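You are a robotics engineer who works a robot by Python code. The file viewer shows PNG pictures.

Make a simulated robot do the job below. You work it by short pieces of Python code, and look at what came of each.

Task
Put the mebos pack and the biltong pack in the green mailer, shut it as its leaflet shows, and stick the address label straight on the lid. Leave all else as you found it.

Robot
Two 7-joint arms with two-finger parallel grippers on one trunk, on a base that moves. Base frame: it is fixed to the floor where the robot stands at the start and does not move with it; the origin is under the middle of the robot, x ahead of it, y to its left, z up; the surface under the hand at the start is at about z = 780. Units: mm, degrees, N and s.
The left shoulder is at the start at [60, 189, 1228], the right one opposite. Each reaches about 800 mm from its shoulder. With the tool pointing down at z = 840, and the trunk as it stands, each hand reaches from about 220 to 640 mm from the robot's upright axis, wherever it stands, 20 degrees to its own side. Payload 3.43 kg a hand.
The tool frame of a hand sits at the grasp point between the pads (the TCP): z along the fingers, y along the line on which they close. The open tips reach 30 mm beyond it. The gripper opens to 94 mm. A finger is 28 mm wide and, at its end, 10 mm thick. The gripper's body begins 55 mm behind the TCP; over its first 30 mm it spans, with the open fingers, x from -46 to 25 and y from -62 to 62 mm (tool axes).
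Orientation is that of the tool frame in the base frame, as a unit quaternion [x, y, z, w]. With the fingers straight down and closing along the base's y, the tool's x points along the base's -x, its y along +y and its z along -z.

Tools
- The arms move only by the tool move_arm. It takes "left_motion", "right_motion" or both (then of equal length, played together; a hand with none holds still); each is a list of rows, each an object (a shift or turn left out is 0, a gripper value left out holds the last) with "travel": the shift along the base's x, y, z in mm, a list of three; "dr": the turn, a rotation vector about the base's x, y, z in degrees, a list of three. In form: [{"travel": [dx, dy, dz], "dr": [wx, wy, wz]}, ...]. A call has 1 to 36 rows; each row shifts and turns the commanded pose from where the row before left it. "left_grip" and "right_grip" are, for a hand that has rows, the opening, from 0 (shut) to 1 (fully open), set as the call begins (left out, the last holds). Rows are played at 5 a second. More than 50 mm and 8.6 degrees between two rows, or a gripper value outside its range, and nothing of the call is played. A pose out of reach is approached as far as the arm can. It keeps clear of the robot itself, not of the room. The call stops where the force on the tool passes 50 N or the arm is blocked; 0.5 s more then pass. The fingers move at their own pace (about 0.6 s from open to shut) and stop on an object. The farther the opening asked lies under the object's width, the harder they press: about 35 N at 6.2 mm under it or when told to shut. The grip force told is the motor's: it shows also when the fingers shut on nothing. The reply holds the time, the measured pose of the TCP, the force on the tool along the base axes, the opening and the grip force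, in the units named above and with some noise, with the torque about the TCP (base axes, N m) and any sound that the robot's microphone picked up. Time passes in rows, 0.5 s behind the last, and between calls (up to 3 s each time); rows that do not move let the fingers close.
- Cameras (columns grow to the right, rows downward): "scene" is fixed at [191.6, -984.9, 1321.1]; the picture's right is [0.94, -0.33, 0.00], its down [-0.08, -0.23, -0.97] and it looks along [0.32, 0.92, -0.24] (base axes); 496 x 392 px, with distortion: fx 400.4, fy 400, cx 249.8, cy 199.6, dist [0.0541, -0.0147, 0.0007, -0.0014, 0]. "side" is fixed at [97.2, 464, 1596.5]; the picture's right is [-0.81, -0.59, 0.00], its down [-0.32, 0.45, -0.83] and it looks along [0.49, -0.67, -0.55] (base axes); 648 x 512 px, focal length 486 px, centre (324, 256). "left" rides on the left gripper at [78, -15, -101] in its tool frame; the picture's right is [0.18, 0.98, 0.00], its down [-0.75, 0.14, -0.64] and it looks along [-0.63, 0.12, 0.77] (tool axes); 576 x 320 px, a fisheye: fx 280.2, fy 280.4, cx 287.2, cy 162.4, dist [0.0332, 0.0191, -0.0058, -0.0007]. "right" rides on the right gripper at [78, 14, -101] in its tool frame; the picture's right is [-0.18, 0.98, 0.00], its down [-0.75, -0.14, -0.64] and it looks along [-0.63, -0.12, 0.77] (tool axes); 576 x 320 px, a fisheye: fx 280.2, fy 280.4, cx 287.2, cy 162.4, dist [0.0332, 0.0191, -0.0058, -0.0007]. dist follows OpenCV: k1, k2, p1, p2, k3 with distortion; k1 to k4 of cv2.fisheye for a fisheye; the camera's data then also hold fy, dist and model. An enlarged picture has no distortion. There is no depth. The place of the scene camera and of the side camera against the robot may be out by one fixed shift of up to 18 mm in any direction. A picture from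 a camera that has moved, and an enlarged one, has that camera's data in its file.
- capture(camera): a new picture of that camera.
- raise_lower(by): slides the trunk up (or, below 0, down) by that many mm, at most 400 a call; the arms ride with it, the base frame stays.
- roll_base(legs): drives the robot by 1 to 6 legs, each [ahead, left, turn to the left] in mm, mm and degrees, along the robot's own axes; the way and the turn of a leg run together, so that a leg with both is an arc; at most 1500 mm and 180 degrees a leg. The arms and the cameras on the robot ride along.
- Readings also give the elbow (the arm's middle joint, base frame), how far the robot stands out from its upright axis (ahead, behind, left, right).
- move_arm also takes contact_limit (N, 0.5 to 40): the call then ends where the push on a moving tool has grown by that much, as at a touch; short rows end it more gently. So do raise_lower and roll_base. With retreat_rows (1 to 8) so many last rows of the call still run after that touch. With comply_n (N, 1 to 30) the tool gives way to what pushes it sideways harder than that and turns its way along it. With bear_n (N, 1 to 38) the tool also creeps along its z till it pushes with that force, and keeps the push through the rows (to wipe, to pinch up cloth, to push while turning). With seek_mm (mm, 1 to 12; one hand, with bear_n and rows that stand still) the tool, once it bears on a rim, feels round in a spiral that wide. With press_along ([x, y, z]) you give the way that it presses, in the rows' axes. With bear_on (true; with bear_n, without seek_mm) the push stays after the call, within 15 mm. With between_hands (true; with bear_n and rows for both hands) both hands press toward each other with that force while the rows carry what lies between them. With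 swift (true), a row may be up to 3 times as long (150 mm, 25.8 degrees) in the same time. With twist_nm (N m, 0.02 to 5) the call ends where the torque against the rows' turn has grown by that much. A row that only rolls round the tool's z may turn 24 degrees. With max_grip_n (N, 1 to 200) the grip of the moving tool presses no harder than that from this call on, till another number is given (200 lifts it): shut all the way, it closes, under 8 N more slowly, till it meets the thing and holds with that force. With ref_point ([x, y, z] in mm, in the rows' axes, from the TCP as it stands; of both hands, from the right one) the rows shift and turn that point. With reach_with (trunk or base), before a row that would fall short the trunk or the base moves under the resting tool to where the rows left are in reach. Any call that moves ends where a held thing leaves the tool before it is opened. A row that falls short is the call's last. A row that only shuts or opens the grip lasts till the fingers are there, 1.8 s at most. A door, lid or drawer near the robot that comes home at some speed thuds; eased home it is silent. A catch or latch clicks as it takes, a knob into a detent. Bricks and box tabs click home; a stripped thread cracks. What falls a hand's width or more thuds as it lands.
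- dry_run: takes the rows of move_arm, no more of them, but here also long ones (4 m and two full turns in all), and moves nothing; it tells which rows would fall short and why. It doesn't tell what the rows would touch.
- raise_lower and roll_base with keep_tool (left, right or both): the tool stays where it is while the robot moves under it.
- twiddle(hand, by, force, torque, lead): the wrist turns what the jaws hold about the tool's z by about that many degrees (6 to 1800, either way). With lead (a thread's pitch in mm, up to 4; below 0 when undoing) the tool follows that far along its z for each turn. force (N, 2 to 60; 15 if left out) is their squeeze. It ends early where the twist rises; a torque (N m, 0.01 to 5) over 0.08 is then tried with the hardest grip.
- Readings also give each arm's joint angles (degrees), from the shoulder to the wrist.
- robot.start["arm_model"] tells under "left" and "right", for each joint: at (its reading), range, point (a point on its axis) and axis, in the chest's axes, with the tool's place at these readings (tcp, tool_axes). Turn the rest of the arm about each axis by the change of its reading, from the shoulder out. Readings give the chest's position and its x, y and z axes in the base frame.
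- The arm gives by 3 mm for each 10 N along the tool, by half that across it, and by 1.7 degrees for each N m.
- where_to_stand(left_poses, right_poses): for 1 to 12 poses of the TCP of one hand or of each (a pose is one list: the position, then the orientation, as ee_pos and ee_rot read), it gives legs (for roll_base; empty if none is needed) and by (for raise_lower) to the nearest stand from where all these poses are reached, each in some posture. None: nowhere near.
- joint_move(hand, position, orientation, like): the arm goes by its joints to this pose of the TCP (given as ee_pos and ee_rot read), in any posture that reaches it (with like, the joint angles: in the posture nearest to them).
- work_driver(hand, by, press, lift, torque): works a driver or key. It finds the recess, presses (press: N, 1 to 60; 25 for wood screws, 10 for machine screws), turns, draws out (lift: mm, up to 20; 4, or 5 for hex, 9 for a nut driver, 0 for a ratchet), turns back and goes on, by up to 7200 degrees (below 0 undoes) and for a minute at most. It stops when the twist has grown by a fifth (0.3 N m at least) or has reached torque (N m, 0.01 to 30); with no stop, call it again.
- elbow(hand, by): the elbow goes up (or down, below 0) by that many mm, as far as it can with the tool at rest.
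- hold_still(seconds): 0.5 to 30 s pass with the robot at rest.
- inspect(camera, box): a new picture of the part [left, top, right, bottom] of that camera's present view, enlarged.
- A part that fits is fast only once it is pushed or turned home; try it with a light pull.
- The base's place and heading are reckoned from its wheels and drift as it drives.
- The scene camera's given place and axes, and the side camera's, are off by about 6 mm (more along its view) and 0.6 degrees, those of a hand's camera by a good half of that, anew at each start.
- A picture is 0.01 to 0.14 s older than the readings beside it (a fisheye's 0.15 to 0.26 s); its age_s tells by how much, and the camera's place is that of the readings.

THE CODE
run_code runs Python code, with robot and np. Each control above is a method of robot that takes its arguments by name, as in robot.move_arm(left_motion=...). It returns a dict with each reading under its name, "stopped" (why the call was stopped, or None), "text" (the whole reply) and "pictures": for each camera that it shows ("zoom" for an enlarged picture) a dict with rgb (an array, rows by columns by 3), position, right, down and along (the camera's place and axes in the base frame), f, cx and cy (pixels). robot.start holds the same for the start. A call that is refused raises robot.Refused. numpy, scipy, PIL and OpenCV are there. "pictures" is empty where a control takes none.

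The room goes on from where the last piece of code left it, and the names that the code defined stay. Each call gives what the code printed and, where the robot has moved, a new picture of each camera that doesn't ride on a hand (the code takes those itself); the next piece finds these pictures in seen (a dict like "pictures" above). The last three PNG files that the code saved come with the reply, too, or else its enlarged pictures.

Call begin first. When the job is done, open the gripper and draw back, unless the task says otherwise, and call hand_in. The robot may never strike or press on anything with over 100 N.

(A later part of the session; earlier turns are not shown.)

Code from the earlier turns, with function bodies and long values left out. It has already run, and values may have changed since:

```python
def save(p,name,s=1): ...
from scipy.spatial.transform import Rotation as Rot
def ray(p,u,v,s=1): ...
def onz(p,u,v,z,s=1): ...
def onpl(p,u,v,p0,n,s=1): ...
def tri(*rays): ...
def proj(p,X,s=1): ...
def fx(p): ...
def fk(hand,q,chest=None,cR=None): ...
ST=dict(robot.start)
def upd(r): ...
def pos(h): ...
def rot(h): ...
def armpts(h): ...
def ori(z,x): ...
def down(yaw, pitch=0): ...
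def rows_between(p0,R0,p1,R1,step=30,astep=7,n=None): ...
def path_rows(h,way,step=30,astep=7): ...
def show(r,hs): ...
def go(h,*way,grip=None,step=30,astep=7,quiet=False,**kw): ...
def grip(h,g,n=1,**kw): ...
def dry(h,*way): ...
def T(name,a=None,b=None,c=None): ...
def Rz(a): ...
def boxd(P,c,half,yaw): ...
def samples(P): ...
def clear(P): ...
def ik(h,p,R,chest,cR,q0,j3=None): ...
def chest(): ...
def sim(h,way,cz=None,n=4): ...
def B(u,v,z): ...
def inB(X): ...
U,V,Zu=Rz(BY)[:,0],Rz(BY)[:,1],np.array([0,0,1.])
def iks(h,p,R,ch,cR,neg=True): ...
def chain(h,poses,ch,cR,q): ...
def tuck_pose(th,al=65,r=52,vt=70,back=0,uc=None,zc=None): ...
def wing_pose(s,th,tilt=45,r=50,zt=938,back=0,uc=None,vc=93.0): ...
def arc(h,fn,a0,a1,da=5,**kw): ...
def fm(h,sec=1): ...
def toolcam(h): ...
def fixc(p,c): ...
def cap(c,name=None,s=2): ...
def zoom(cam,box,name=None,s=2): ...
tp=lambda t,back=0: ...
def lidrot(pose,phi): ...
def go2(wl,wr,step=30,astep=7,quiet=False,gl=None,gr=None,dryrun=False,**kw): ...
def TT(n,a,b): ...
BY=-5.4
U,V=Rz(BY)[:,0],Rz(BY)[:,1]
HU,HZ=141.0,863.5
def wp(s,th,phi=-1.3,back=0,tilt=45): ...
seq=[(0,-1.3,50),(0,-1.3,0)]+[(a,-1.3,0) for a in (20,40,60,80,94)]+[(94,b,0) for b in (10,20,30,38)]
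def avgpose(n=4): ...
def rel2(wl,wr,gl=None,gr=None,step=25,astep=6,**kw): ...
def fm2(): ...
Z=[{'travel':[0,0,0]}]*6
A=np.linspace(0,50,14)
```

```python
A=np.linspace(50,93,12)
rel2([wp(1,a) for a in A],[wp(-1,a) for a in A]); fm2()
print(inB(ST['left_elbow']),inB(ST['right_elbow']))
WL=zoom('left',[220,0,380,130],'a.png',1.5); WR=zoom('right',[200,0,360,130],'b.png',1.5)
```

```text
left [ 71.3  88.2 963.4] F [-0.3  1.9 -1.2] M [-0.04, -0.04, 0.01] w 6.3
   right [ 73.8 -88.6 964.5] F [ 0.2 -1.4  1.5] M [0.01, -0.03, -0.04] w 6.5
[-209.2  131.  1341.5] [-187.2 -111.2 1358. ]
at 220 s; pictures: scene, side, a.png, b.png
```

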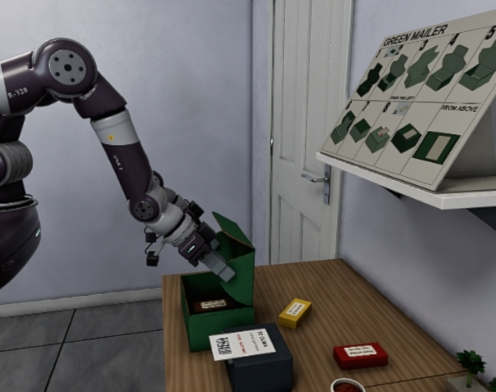

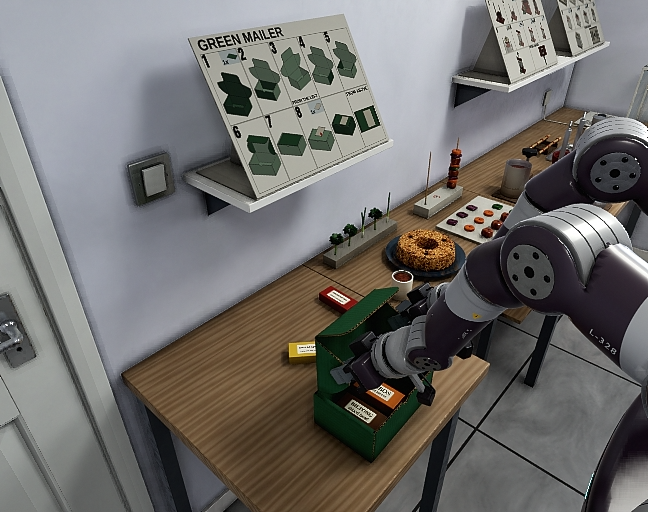

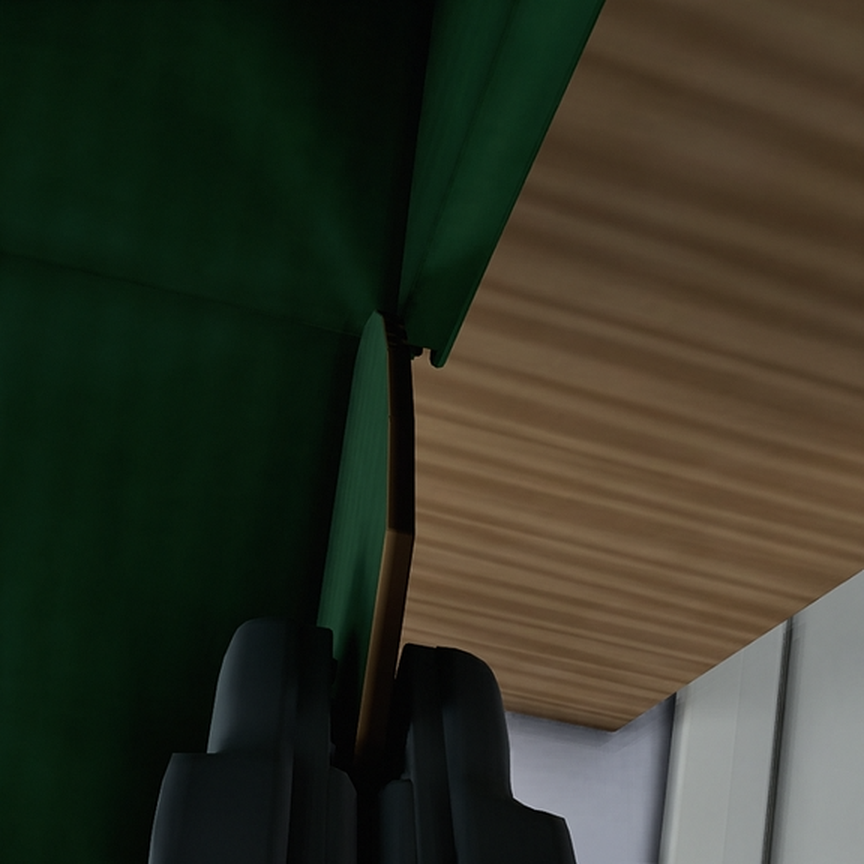

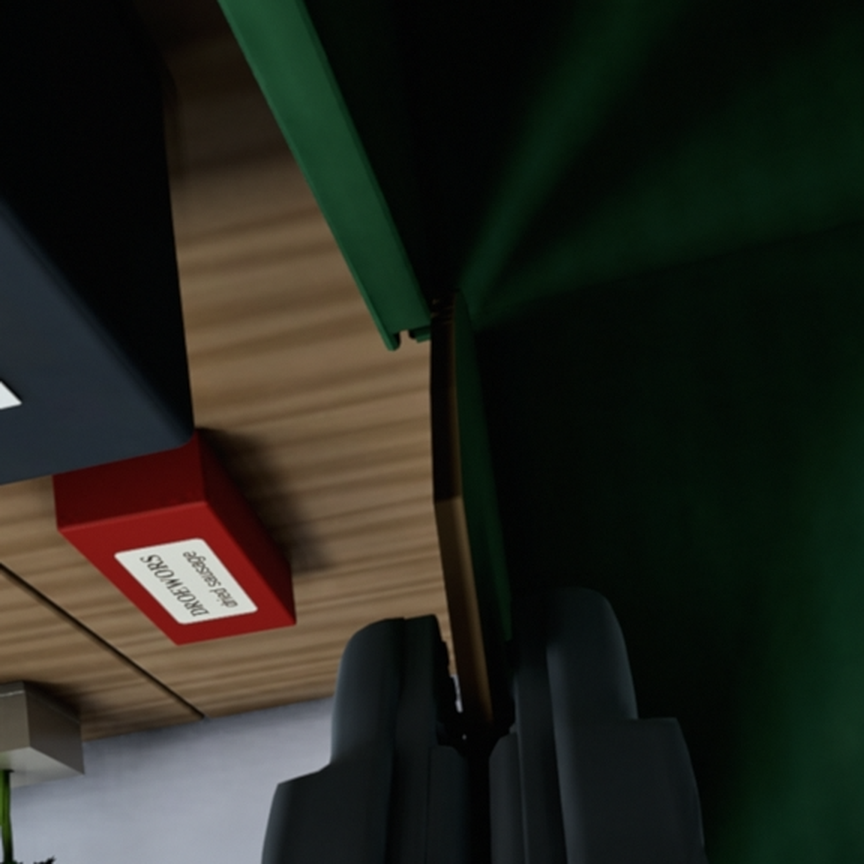

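```python
A=np.linspace(-1.3,18,9)
r=rel2([wp(1,93,a) for a in A],[wp(-1,93,a) for a in A]); fm2()
ok=all(np.linalg.norm(ST[h+'_force'])<10 for h in('left','right')) and not r['stopped']
if ok:
    A=np.linspace(18,38,9)
    r=rel2([wp(1,93,a) for a in A],[wp(-1,93,a) for a in A]); fm2()
WL=cap('left','a.png'); WR=cap('right','b.png')
zoom('side',[280,290,460,470],'c.png',1.5);
```

```text
left [ 42.   88.6 936.1] F [-1.2  0.9  2.8] M [-0.01, -0.03, 0.03] w 6.3
   right [ 43.1 -88.9 935.5] F [-1.4 -0.8  1.1] M [0.03, -0.03, 0.0] w 6.5
   left [ 24.4  88.1 896.4] F [0.1 0.5 3.4] M [-0.02, -0.05, 0.04] w 6.3
   right [ 24.2 -90.2 897.3] F [-0.3 -1.1 -2.3] M [0.0, -0.02, 0.01] w 6.5
at 226 s; pictures: scene, side, a.png, b.png, c.png
```

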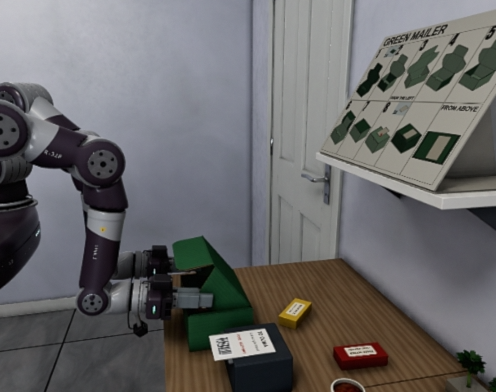

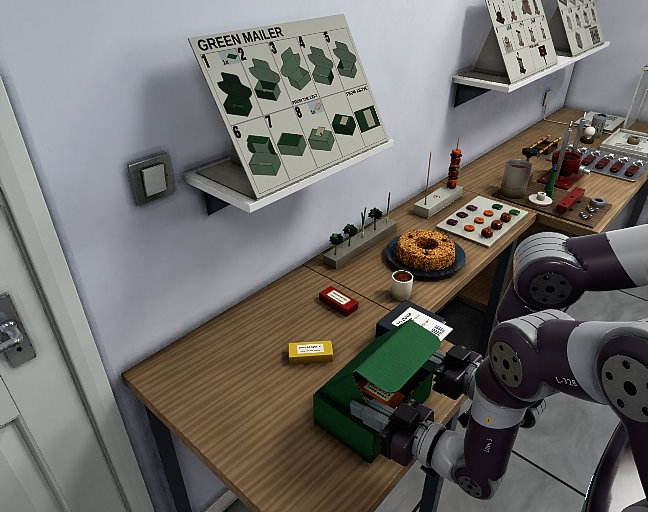

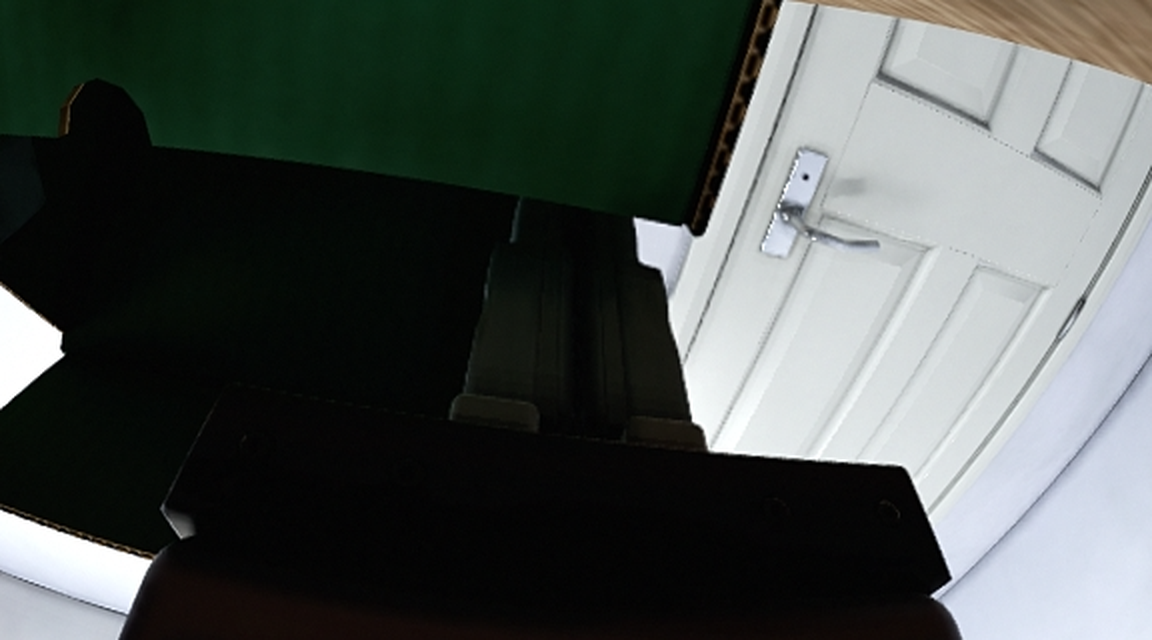

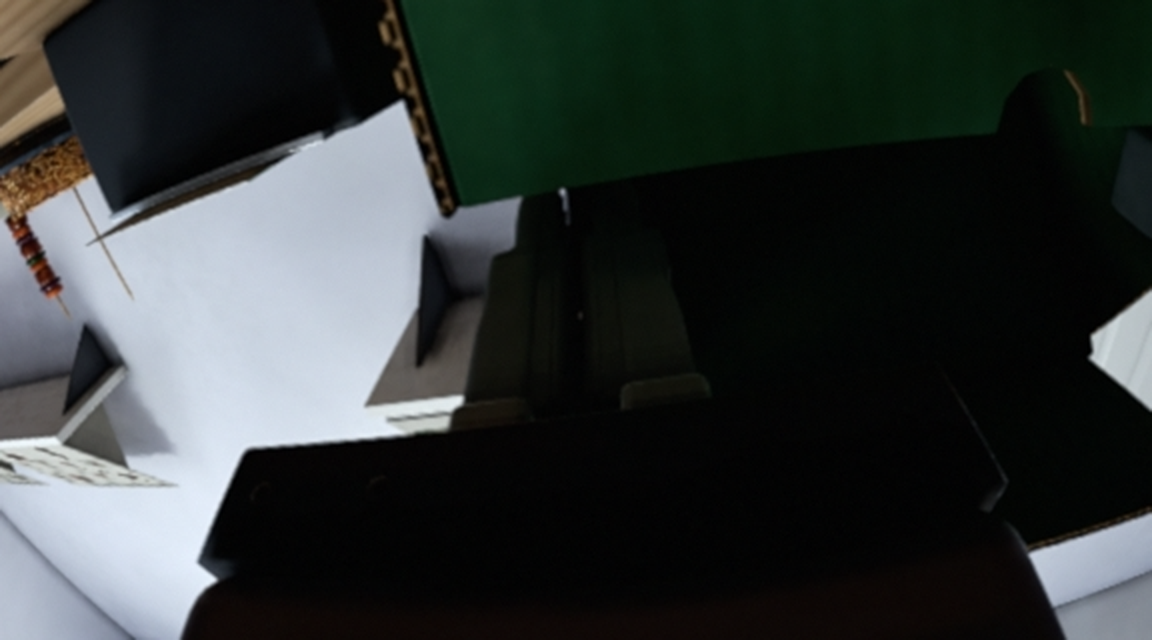

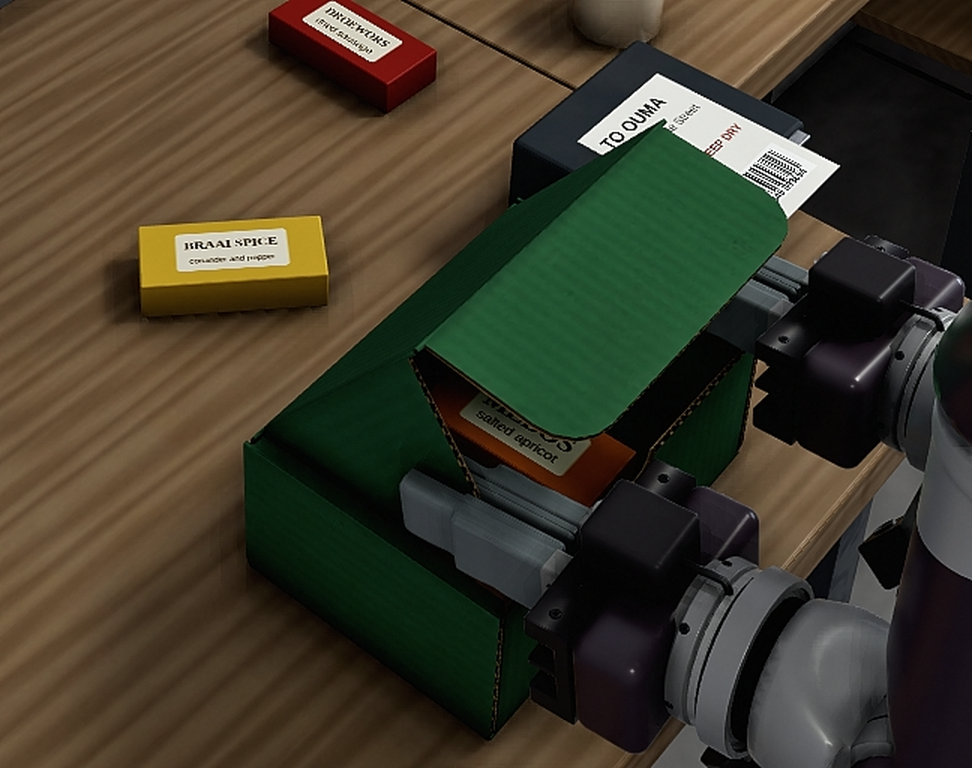

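```python
LL=134.3
def place(R,p,n):
    cs=np.array([[a,b,27] for a in(-11,11) for b in(-7.5,7.5)],float); W=R.apply(cs); d=W@n
    c=W[d<d.min()+0.5].mean(0)
    return p+3*n-c,R
def lidpush(phi,s=105,v=12,gap=0,R=None):
    t=np.radians(phi); d=-np.sin(t)*U+np.cos(t)*Zu; n=np.cos(t)*U+np.sin(t)*Zu
    return place(down(BY-90,25) if R is None else R,B(HU,v,HZ)+s*d+(1.6+gap)*n,n)
grip('left',0.25,n=3)
go('left',wp(1,93,38,back=75),step=20,quiet=True)
way=[(B(-50,170,950),down(BY-20,55)),(B(30,170,1030),down(BY-70,30)),(B(95,60,1030),down(BY-90,25)),lidpush(38,gap=15)]
r=dry('left',*way)
if 'every row' in r['text']:
    go('left',*way[:1],quiet=True); go('left',*way[1:],grip=0)
WL=cap('left','a.png'); fm2()
```

```text
left pos [352.  -32.6 895.4] z [0.99, -0.06, -0.12] x [-0.12, -0.03, -0.99] F [0.2, 0.5, -0.1] w 23.2 gf 0.1 q [-27.4, 33.1, 82.3, 65.0, 30.2, -83.6, 2.2]
  stopped: None | left joints allow a turn about the tool's z of: [180.0, -170.0] / stops so far: 1 | chest z 1158.4
every row is in reach
left pos [ 418.3 -115.2  985.9] z [-0.04, -0.43, -0.9] x [0.09, 0.9, -0.43] F [-0.5, 0.3, 0.2] w 0.5 gf 0.0 q [-10.4, 51.4, 5.4, 74.0, -146.4, -49.1, 78.8]
  stopped: None | left joints allow a turn about the tool's z of: [250.0, -90.0] / stops so far: 1 | chest z 1164.6
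   left [ 97.3  12.7 985.9] F [ 0.1 -0.5 -1.1] M [-0.03, -0.02, 0.01] w 0.5
   right [ 23.5 -91.1 898.6] F [-1.4 -0.6  2.4] M [0.03, 0.0, 0.02] w 6.5
at 235 s; pictures: scene, side, a.png
```

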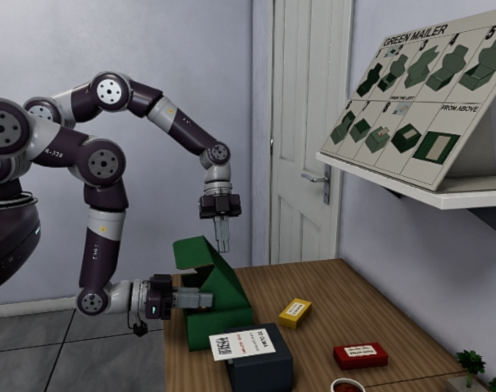

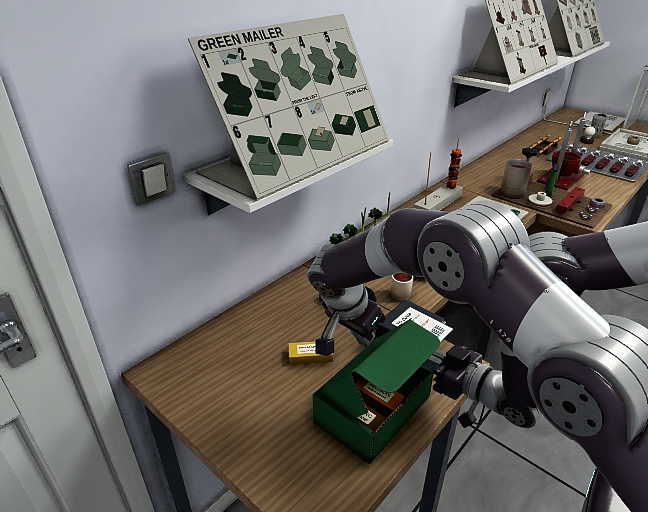

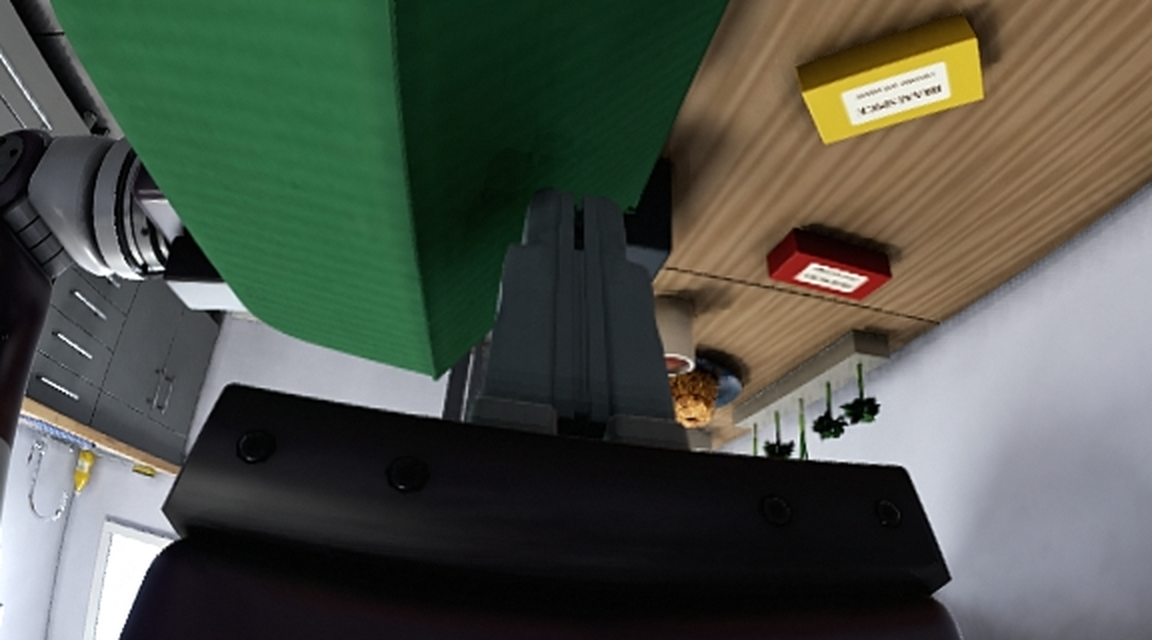

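```python
go('left',lidpush(38,gap=-1),step=3,contact_limit=2)
RT=Rot.from_rotvec(U*np.radians(12))*down(BY,22)
print(RT.apply([0,0,1])@Rz(BY))
def tuckpush(phi,th,r=45,v=-5,gap=0,R=None):
    t=np.radians(phi); C=B(HU,v,HZ)+LL*(-np.sin(t)*U+np.cos(t)*Zu)
    t=np.radians(phi+th); d=-np.sin(t)*U+np.cos(t)*Zu; n=np.cos(t)*U+np.sin(t)*Zu
    return place(RT if R is None else R,C+r*d+(1.6+gap)*n,n)
grip('right',0.25,n=3)
go('right',wp(-1,93,38,back=80),step=20,quiet=True)
way=[(B(-90,-110,960),down(BY,55)),(B(-70,-70,1030),RT),tuckpush(38,60,gap=25)]
r=dry('right',*way)
if 'every row' in r['text']:
    go('right',*way[:1],quiet=True); go('right',*way[1:],grip=0)
fm2()
S1=fx(zoom('scene',[150,200,290,340],'a.png',2)); S2=fx(zoom('side',[280,290,460,470],'c.png',1.5))
```

```text
left pos [ 410.1 -113.2  980. ] z [-0.04, -0.42, -0.91] x [0.09, 0.9, -0.42] F [0.8, -0.2, 0.9] w 0.4 gf 0.0 q [-10.7, 50.2, 6.5, 76.0, -146.0, -47.1, 77.9]
  stopped: stopped in row 5 (left hand): the force on the tool changed by as much as was asked; the commanded pose now lies on the row's line, as far along as the tool got | left joints allow a turn about the tool's z of: [250.0, -90.0] / stops so far: 1 / stopped in row 5 (left hand): the force on the tool changed by as much as was asked; the commanded pose now lies on the row's line, as far along as the tool got | chest z 1164.6
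[ 0.4  0.2 -0.9]
right pos [ 335.4 -211.1  898.4] z [0.98, -0.14, -0.13] x [-0.13, 0.05, -0.99] F [0.0, -0.4, 1.2] w 23.3 gf 0.0 q [-24.5, 50.7, 51.9, 90.1, 25.9, -93.9, 7.2]
  stopped: None | right joints allow a turn about the tool's z of: [170.0, -180.0] / stops so far: 1 | chest z 1164.6
right hand would fall short: row 2, 3 (row 2: the arm can't take that pose from this posture; short by 4.0 mm and 2.0 degrees; another posture of the arm reaches the last pose; with reach_with the robot looks for a place from which the rows are in reach)
   left [ 89.1  14.  979.9] F [ 0.  -0.3  1.2] M [0.0, 0.0, 0.01] w 0.4
   right [-54.4 -86.  908.8] F [-0.1  0.2 -0.4] M [0.0, -0.02, 0.01] w 23.3
at 240 s; pictures: scene, side, a.png, c.png
```

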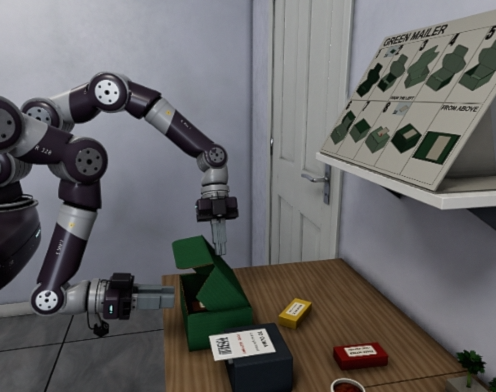

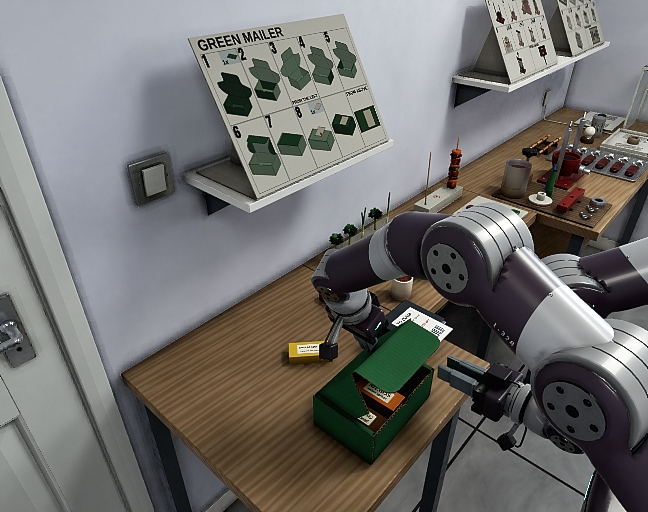

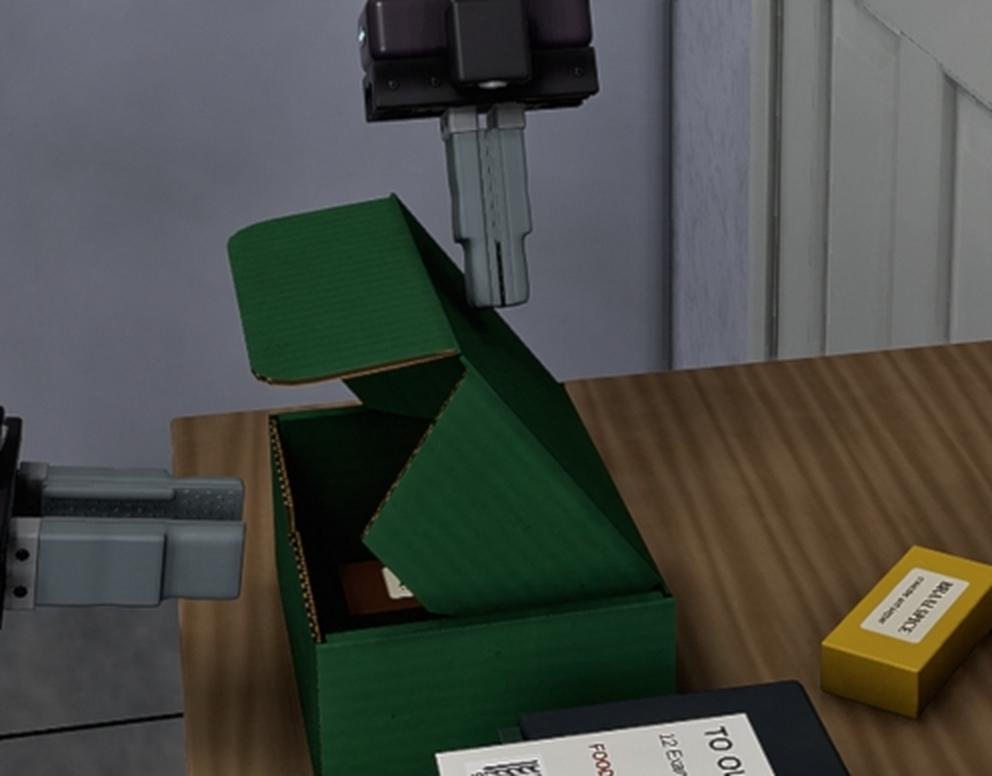

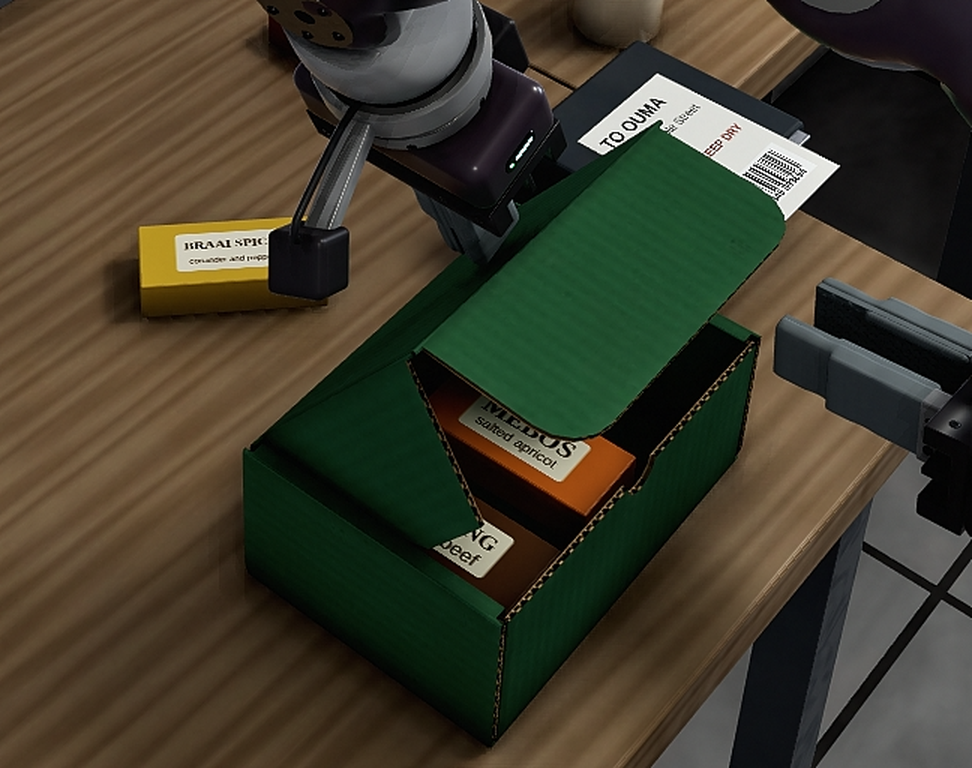

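```python
tipL=pos('left')+rot('left').apply([0,0,30]); print('tipL',inB(tipL),proj(S1,pos('left')+rot('left').apply([[-14,10,30],[-14,-10,30],[14,10,30],[14,-10,30]]),2))
def sc(P,c,v,s=2): return inB(onpl(P,*c,B(0,v,0),V,s))
for n,c,v in [('FR rim',(318,643),-105),('BR rim',(676,597),-105),('FL rim',(270,416),105),('crease R',(460,352),-92),('crease L',(393,195),92),('tuck tip R',(253,374),-72),('tuck tip L',(228,244),72),('wing tip',(363,540),-95)]: print(n,sc(S1,c,v))
def place(R,p,n):
    cs=np.array([[a,b,-3] for a in(-11,11) for b in(-7.5,7.5)],float); h=3-(R.apply(cs)@n).min()
    return p+h*n-R.apply([0,0,30]),R
def RTp(p): return Rot.from_rotvec(U*np.radians(8))*down(BY,p)
way=[(B(-90,-110,960),down(BY,60)),(B(-70,-70,1020),RTp(45)),tuckpush(38,60,gap=20,R=RTp(40)),tuckpush(38,85,R=RTp(35)),tuckpush(38,110,R=RTp(28))]
r=dry('right',*way)
```

```text
tipL [ 89.1   1.4 952.7] [[519.7 305.5]
 [472.6 309.8]
 [509.8 309.6]
 [463.9 313.8]]
FR rim [   2.8 -105.   867.1]
BR rim [ 143.2 -105.   867.8]
FL rim [  0.2 105.  867.7]
crease R [ 61.6 -92.  974.4]
crease L [ 59.4  92.  976.2]
tuck tip R [-15.1 -72.  965. ]
tuck tip L [-16.4  72.  966.2]
wing tip [ 22.2 -95.  902.5]
right hand would fall short: row 1 (row 1: the arm would meet the robot's body; short by 41.0 mm and 15.0 degrees; another posture of the arm reaches the last pose; with reach_with the robot looks for a place from which the rows are in reach)
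at 240 s; pictures: scene, side
```

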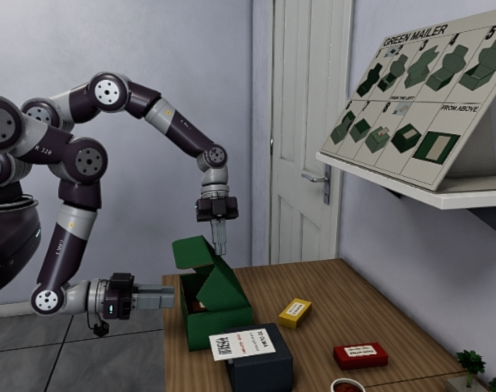

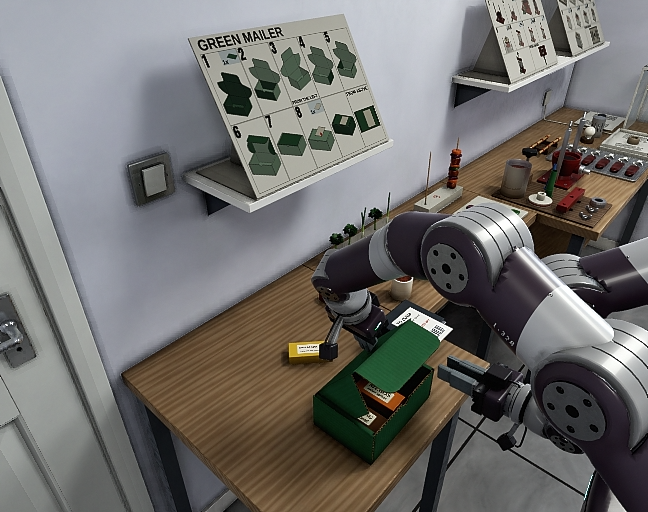

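```python
way=[(B(-60,-130,945),down(BY,52)),(B(-50,-120,1015),RTp(42)),tuckpush(37,60,gap=20,R=RTp(40))]
r=dry('right',*way,tuckpush(38,85,R=RTp(35)),tuckpush(38,110,R=RTp(28)))
if 'every row' in r['text']:
    go('right',*way[:1],quiet=True,grip=0); go('right',*way[1:])
    fm2()
    S1=fx(zoom('scene',[150,200,290,340],'a.png',2))
```

```text
every row is in reach
right pos [ 316.1 -124.1 1016.2] z [0.65, 0.04, -0.76] x [-0.75, 0.16, -0.64] F [-1.6, -0.4, -0.1] w 0.1 gf 27.3 q [-30.6, 19.5, 18.0, 121.2, 39.4, -21.8, -9.0]
  stopped: None | right joints allow a turn about the tool's z of: [240.0, -160.0] / stops so far: 1 | chest z 1156.8
   left [ 90.2  13.5 979.5] F [ 0.8 -0.1  1. ] M [-0.02, 0.01, 0.01] w 0.4
   right [  -3.6   -6.1 1016.1] F [0.5 1.3 0.5] M [0.03, -0.02, 0.07] w 0.1
at 245 s; pictures: scene, side, a.png
```

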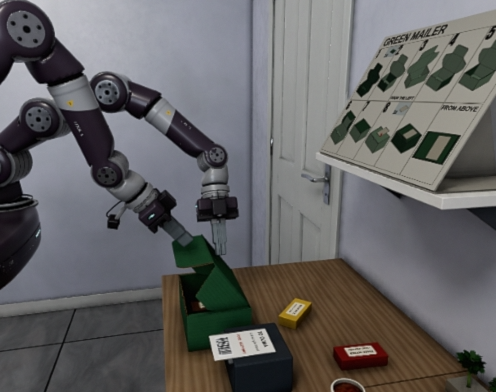

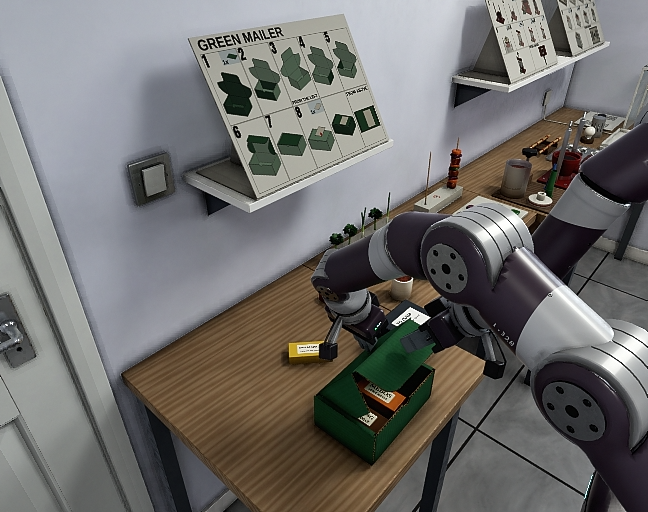

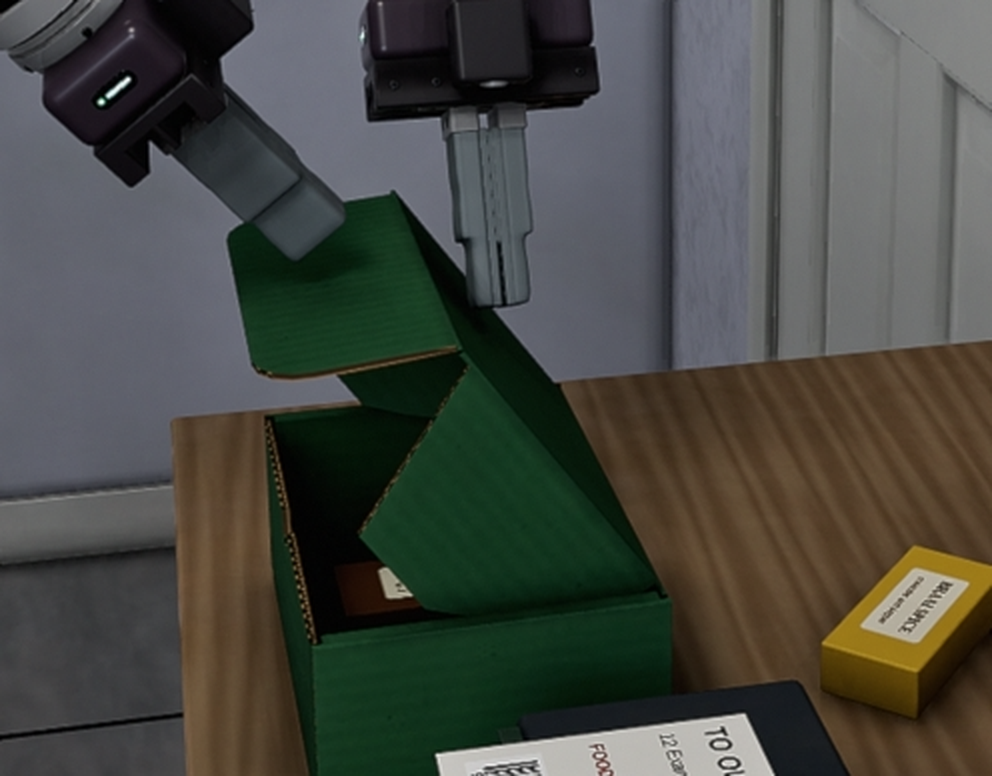

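```python
HU=139.5
def pit(th): return np.interp(th,[60,85,110],[40,35,27])
def both(states,**kw):
    wl=[lidpush(a) for a,b in states]; wr=[tuckpush(a,b,R=RTp(pit(b))) for a,b in states]
    return wl,wr
print(inB(lidpush(36.5)[0]),inB(pos('left')))
wl,wr=both([(37,60)]); go2(wl,wr,step=6,quiet=True)
S=list(zip(np.linspace(37,46,15),np.linspace(60,100,15)))
rel2(*both(S)); fm2()
S1=fx(zoom('scene',[150,200,290,340],'a.png',2)); S2=fx(zoom('side',[280,290,460,470],'c.png',1.5))
```

```text
[ 86.5  24.7 982.1] [ 90.2  13.5 979.5]
   left [ 72.8  25.1 972. ] F [0.2 0.2 0.9] M [-0.04, 0.01, -0.01] w 0.5
   right [ -6.6 -10.4 949.7] F [-1.5  0.2  2.8] M [0.02, -0.01, 0.01] w 0.1
at 250 s; pictures: scene, side, a.png, c.png
```

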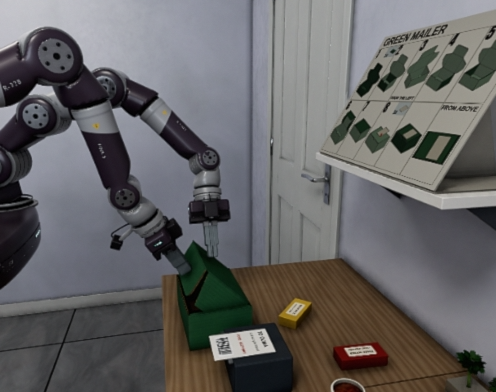

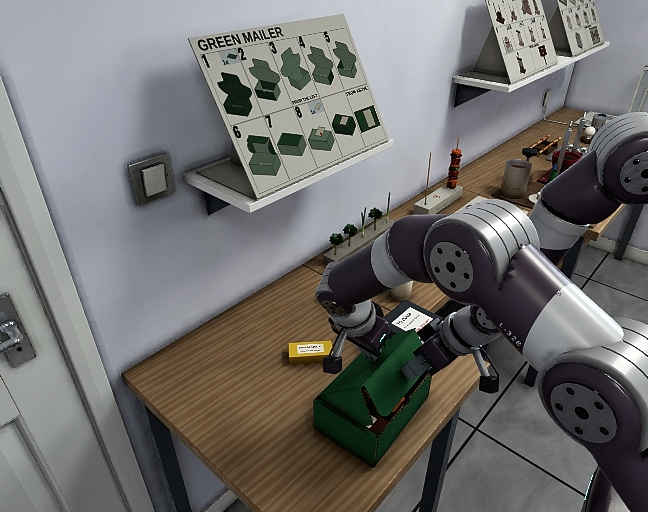

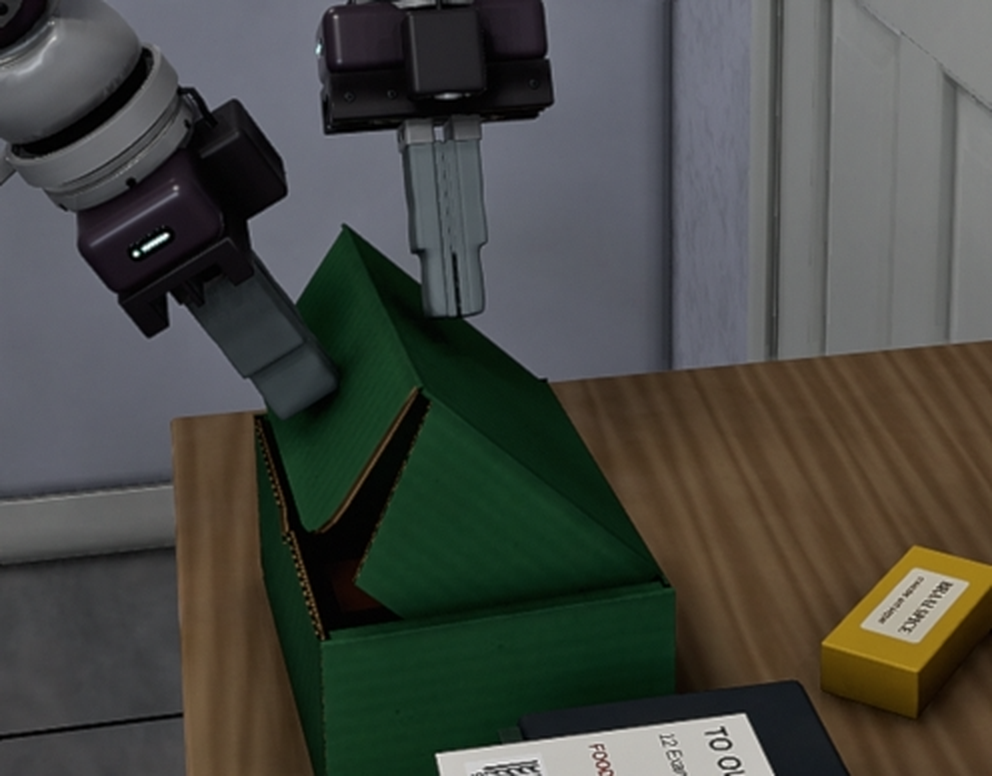

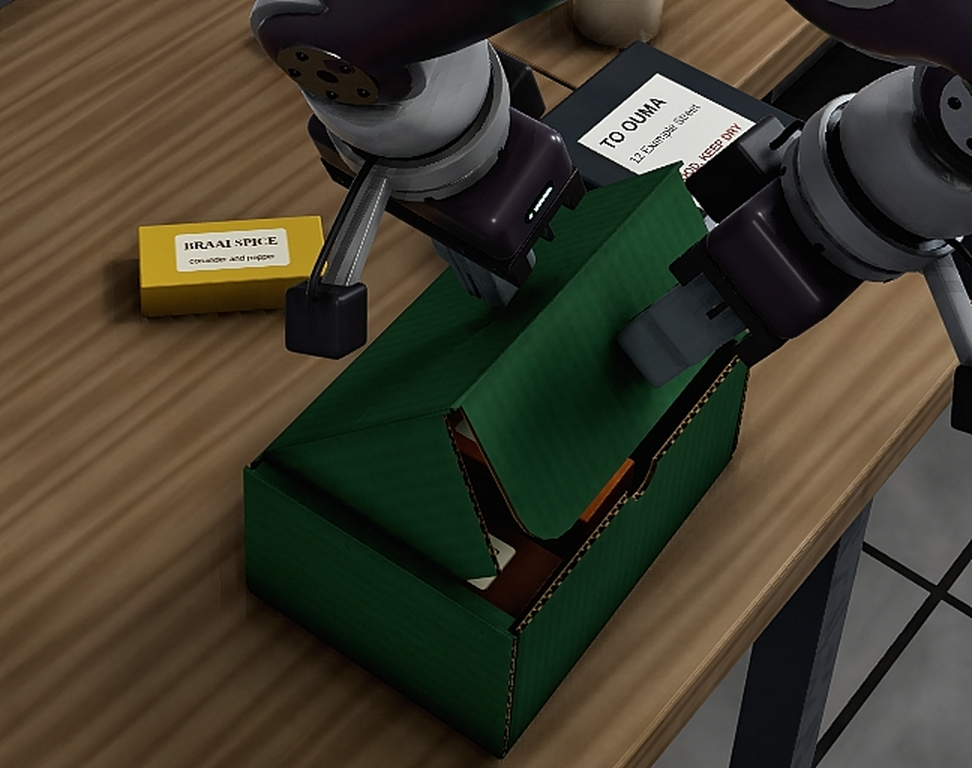

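```python
def T2(n,a,b):
    X,e=tri(ray(S1,*a,2),ray(S2,*b,1.5)); print(n,inB(X),e); return inB(X)
a=T2('FL',(254,415),(515,634)); b=T2('BL',(547,380),(245,467)); cl=T2('crease L',(345,225),(452,408)); cr=T2('crease R',(419,388),(680,163))
for n,c,v in [('FR rim',(326,640),-101),('BR rim',(675,588),-95),('crease R',(419,388),-88),('tuck tip R',(308,530),-66),('tuck edge R',(335,512),-84)]: print(n,sc(S1,c,v))
print('FR by z',inB(onz(S1,326,640,867.5,2)),'BR',inB(onz(S1,675,588,867.5,2)))
```

```text
FL [ -7.1 105.6 868.7] [0.0, 0.0]
BL [132.7 114.  867.2] [1.5, 1.5]
crease L [ 36.8  97.4 961.2] [0.9, 0.9]
crease R [ 47.2 -84.1 958.1] [0.6, 0.6]
FR rim [   6.2 -101.   865.6]
BR rim [145.4 -95.  866.1]
crease R [ 46.1 -88.  959.6]
tuck tip R [  3.6 -66.  894.5]
tuck edge R [ 12.9 -84.  909.9]
FR by z [   5.9 -104.3  867.5] BR [144.7 -97.4 867.5]
at 250 s; pictures: none, as the robot has not moved
```

```python
S=list(zip(np.linspace(46,50,6),np.linspace(100,110,6)))+[(52,110),(54,110)]
rel2(*both(S)); fm2()
S1=fx(zoom('scene',[150,200,290,340],'a.png',2)); S2=fx(zoom('side',[280,290,460,470],'c.png',1.5))
```

```text
left [ 61.2  24.8 960. ] F [ 2.4 -0.4  0.5] M [0.04, -0.07, -0.01] w 0.1
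   right [-10.  -11.9 928.8] F [-1.9 -1.1 -0.3] M [0.04, 0.02, -0.01] w 0.1
at 253 s; pictures: scene, side, a.png, c.png
```

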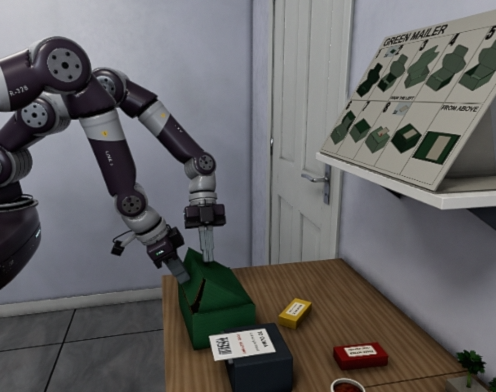

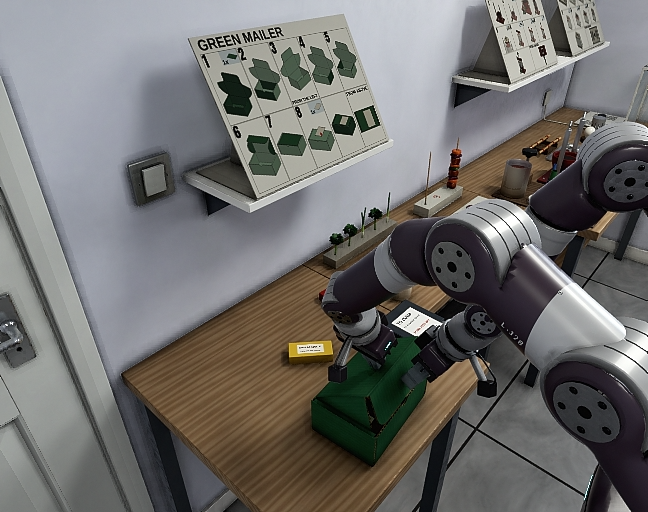

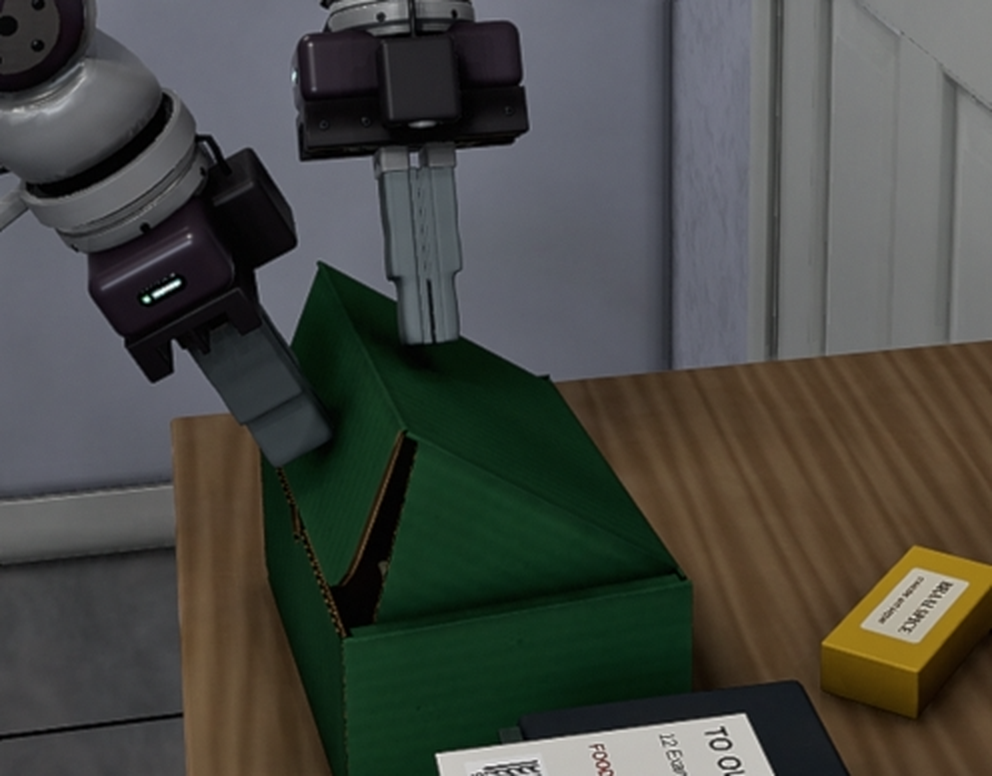

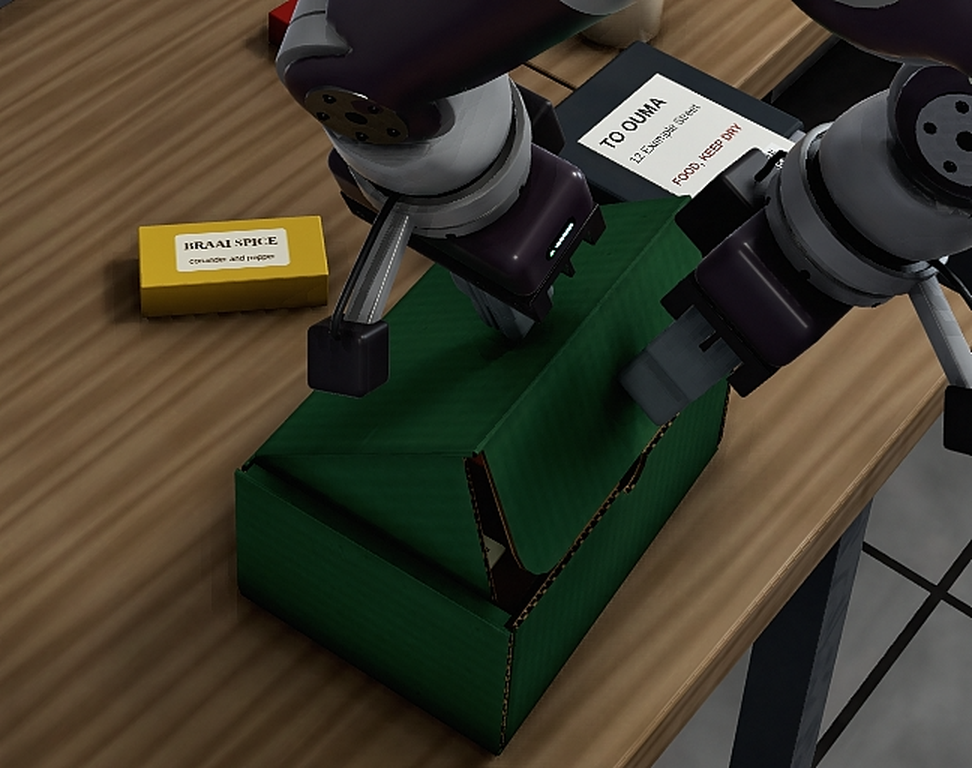

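```python
WR=cap('right','a.png')
zoom('side',[365,375,415,415],'b.png',1.5); zoom('scene',[175,275,215,325],'c.png',2);
```

```text
at 253 s; pictures: a.png, b.png, c.png
```

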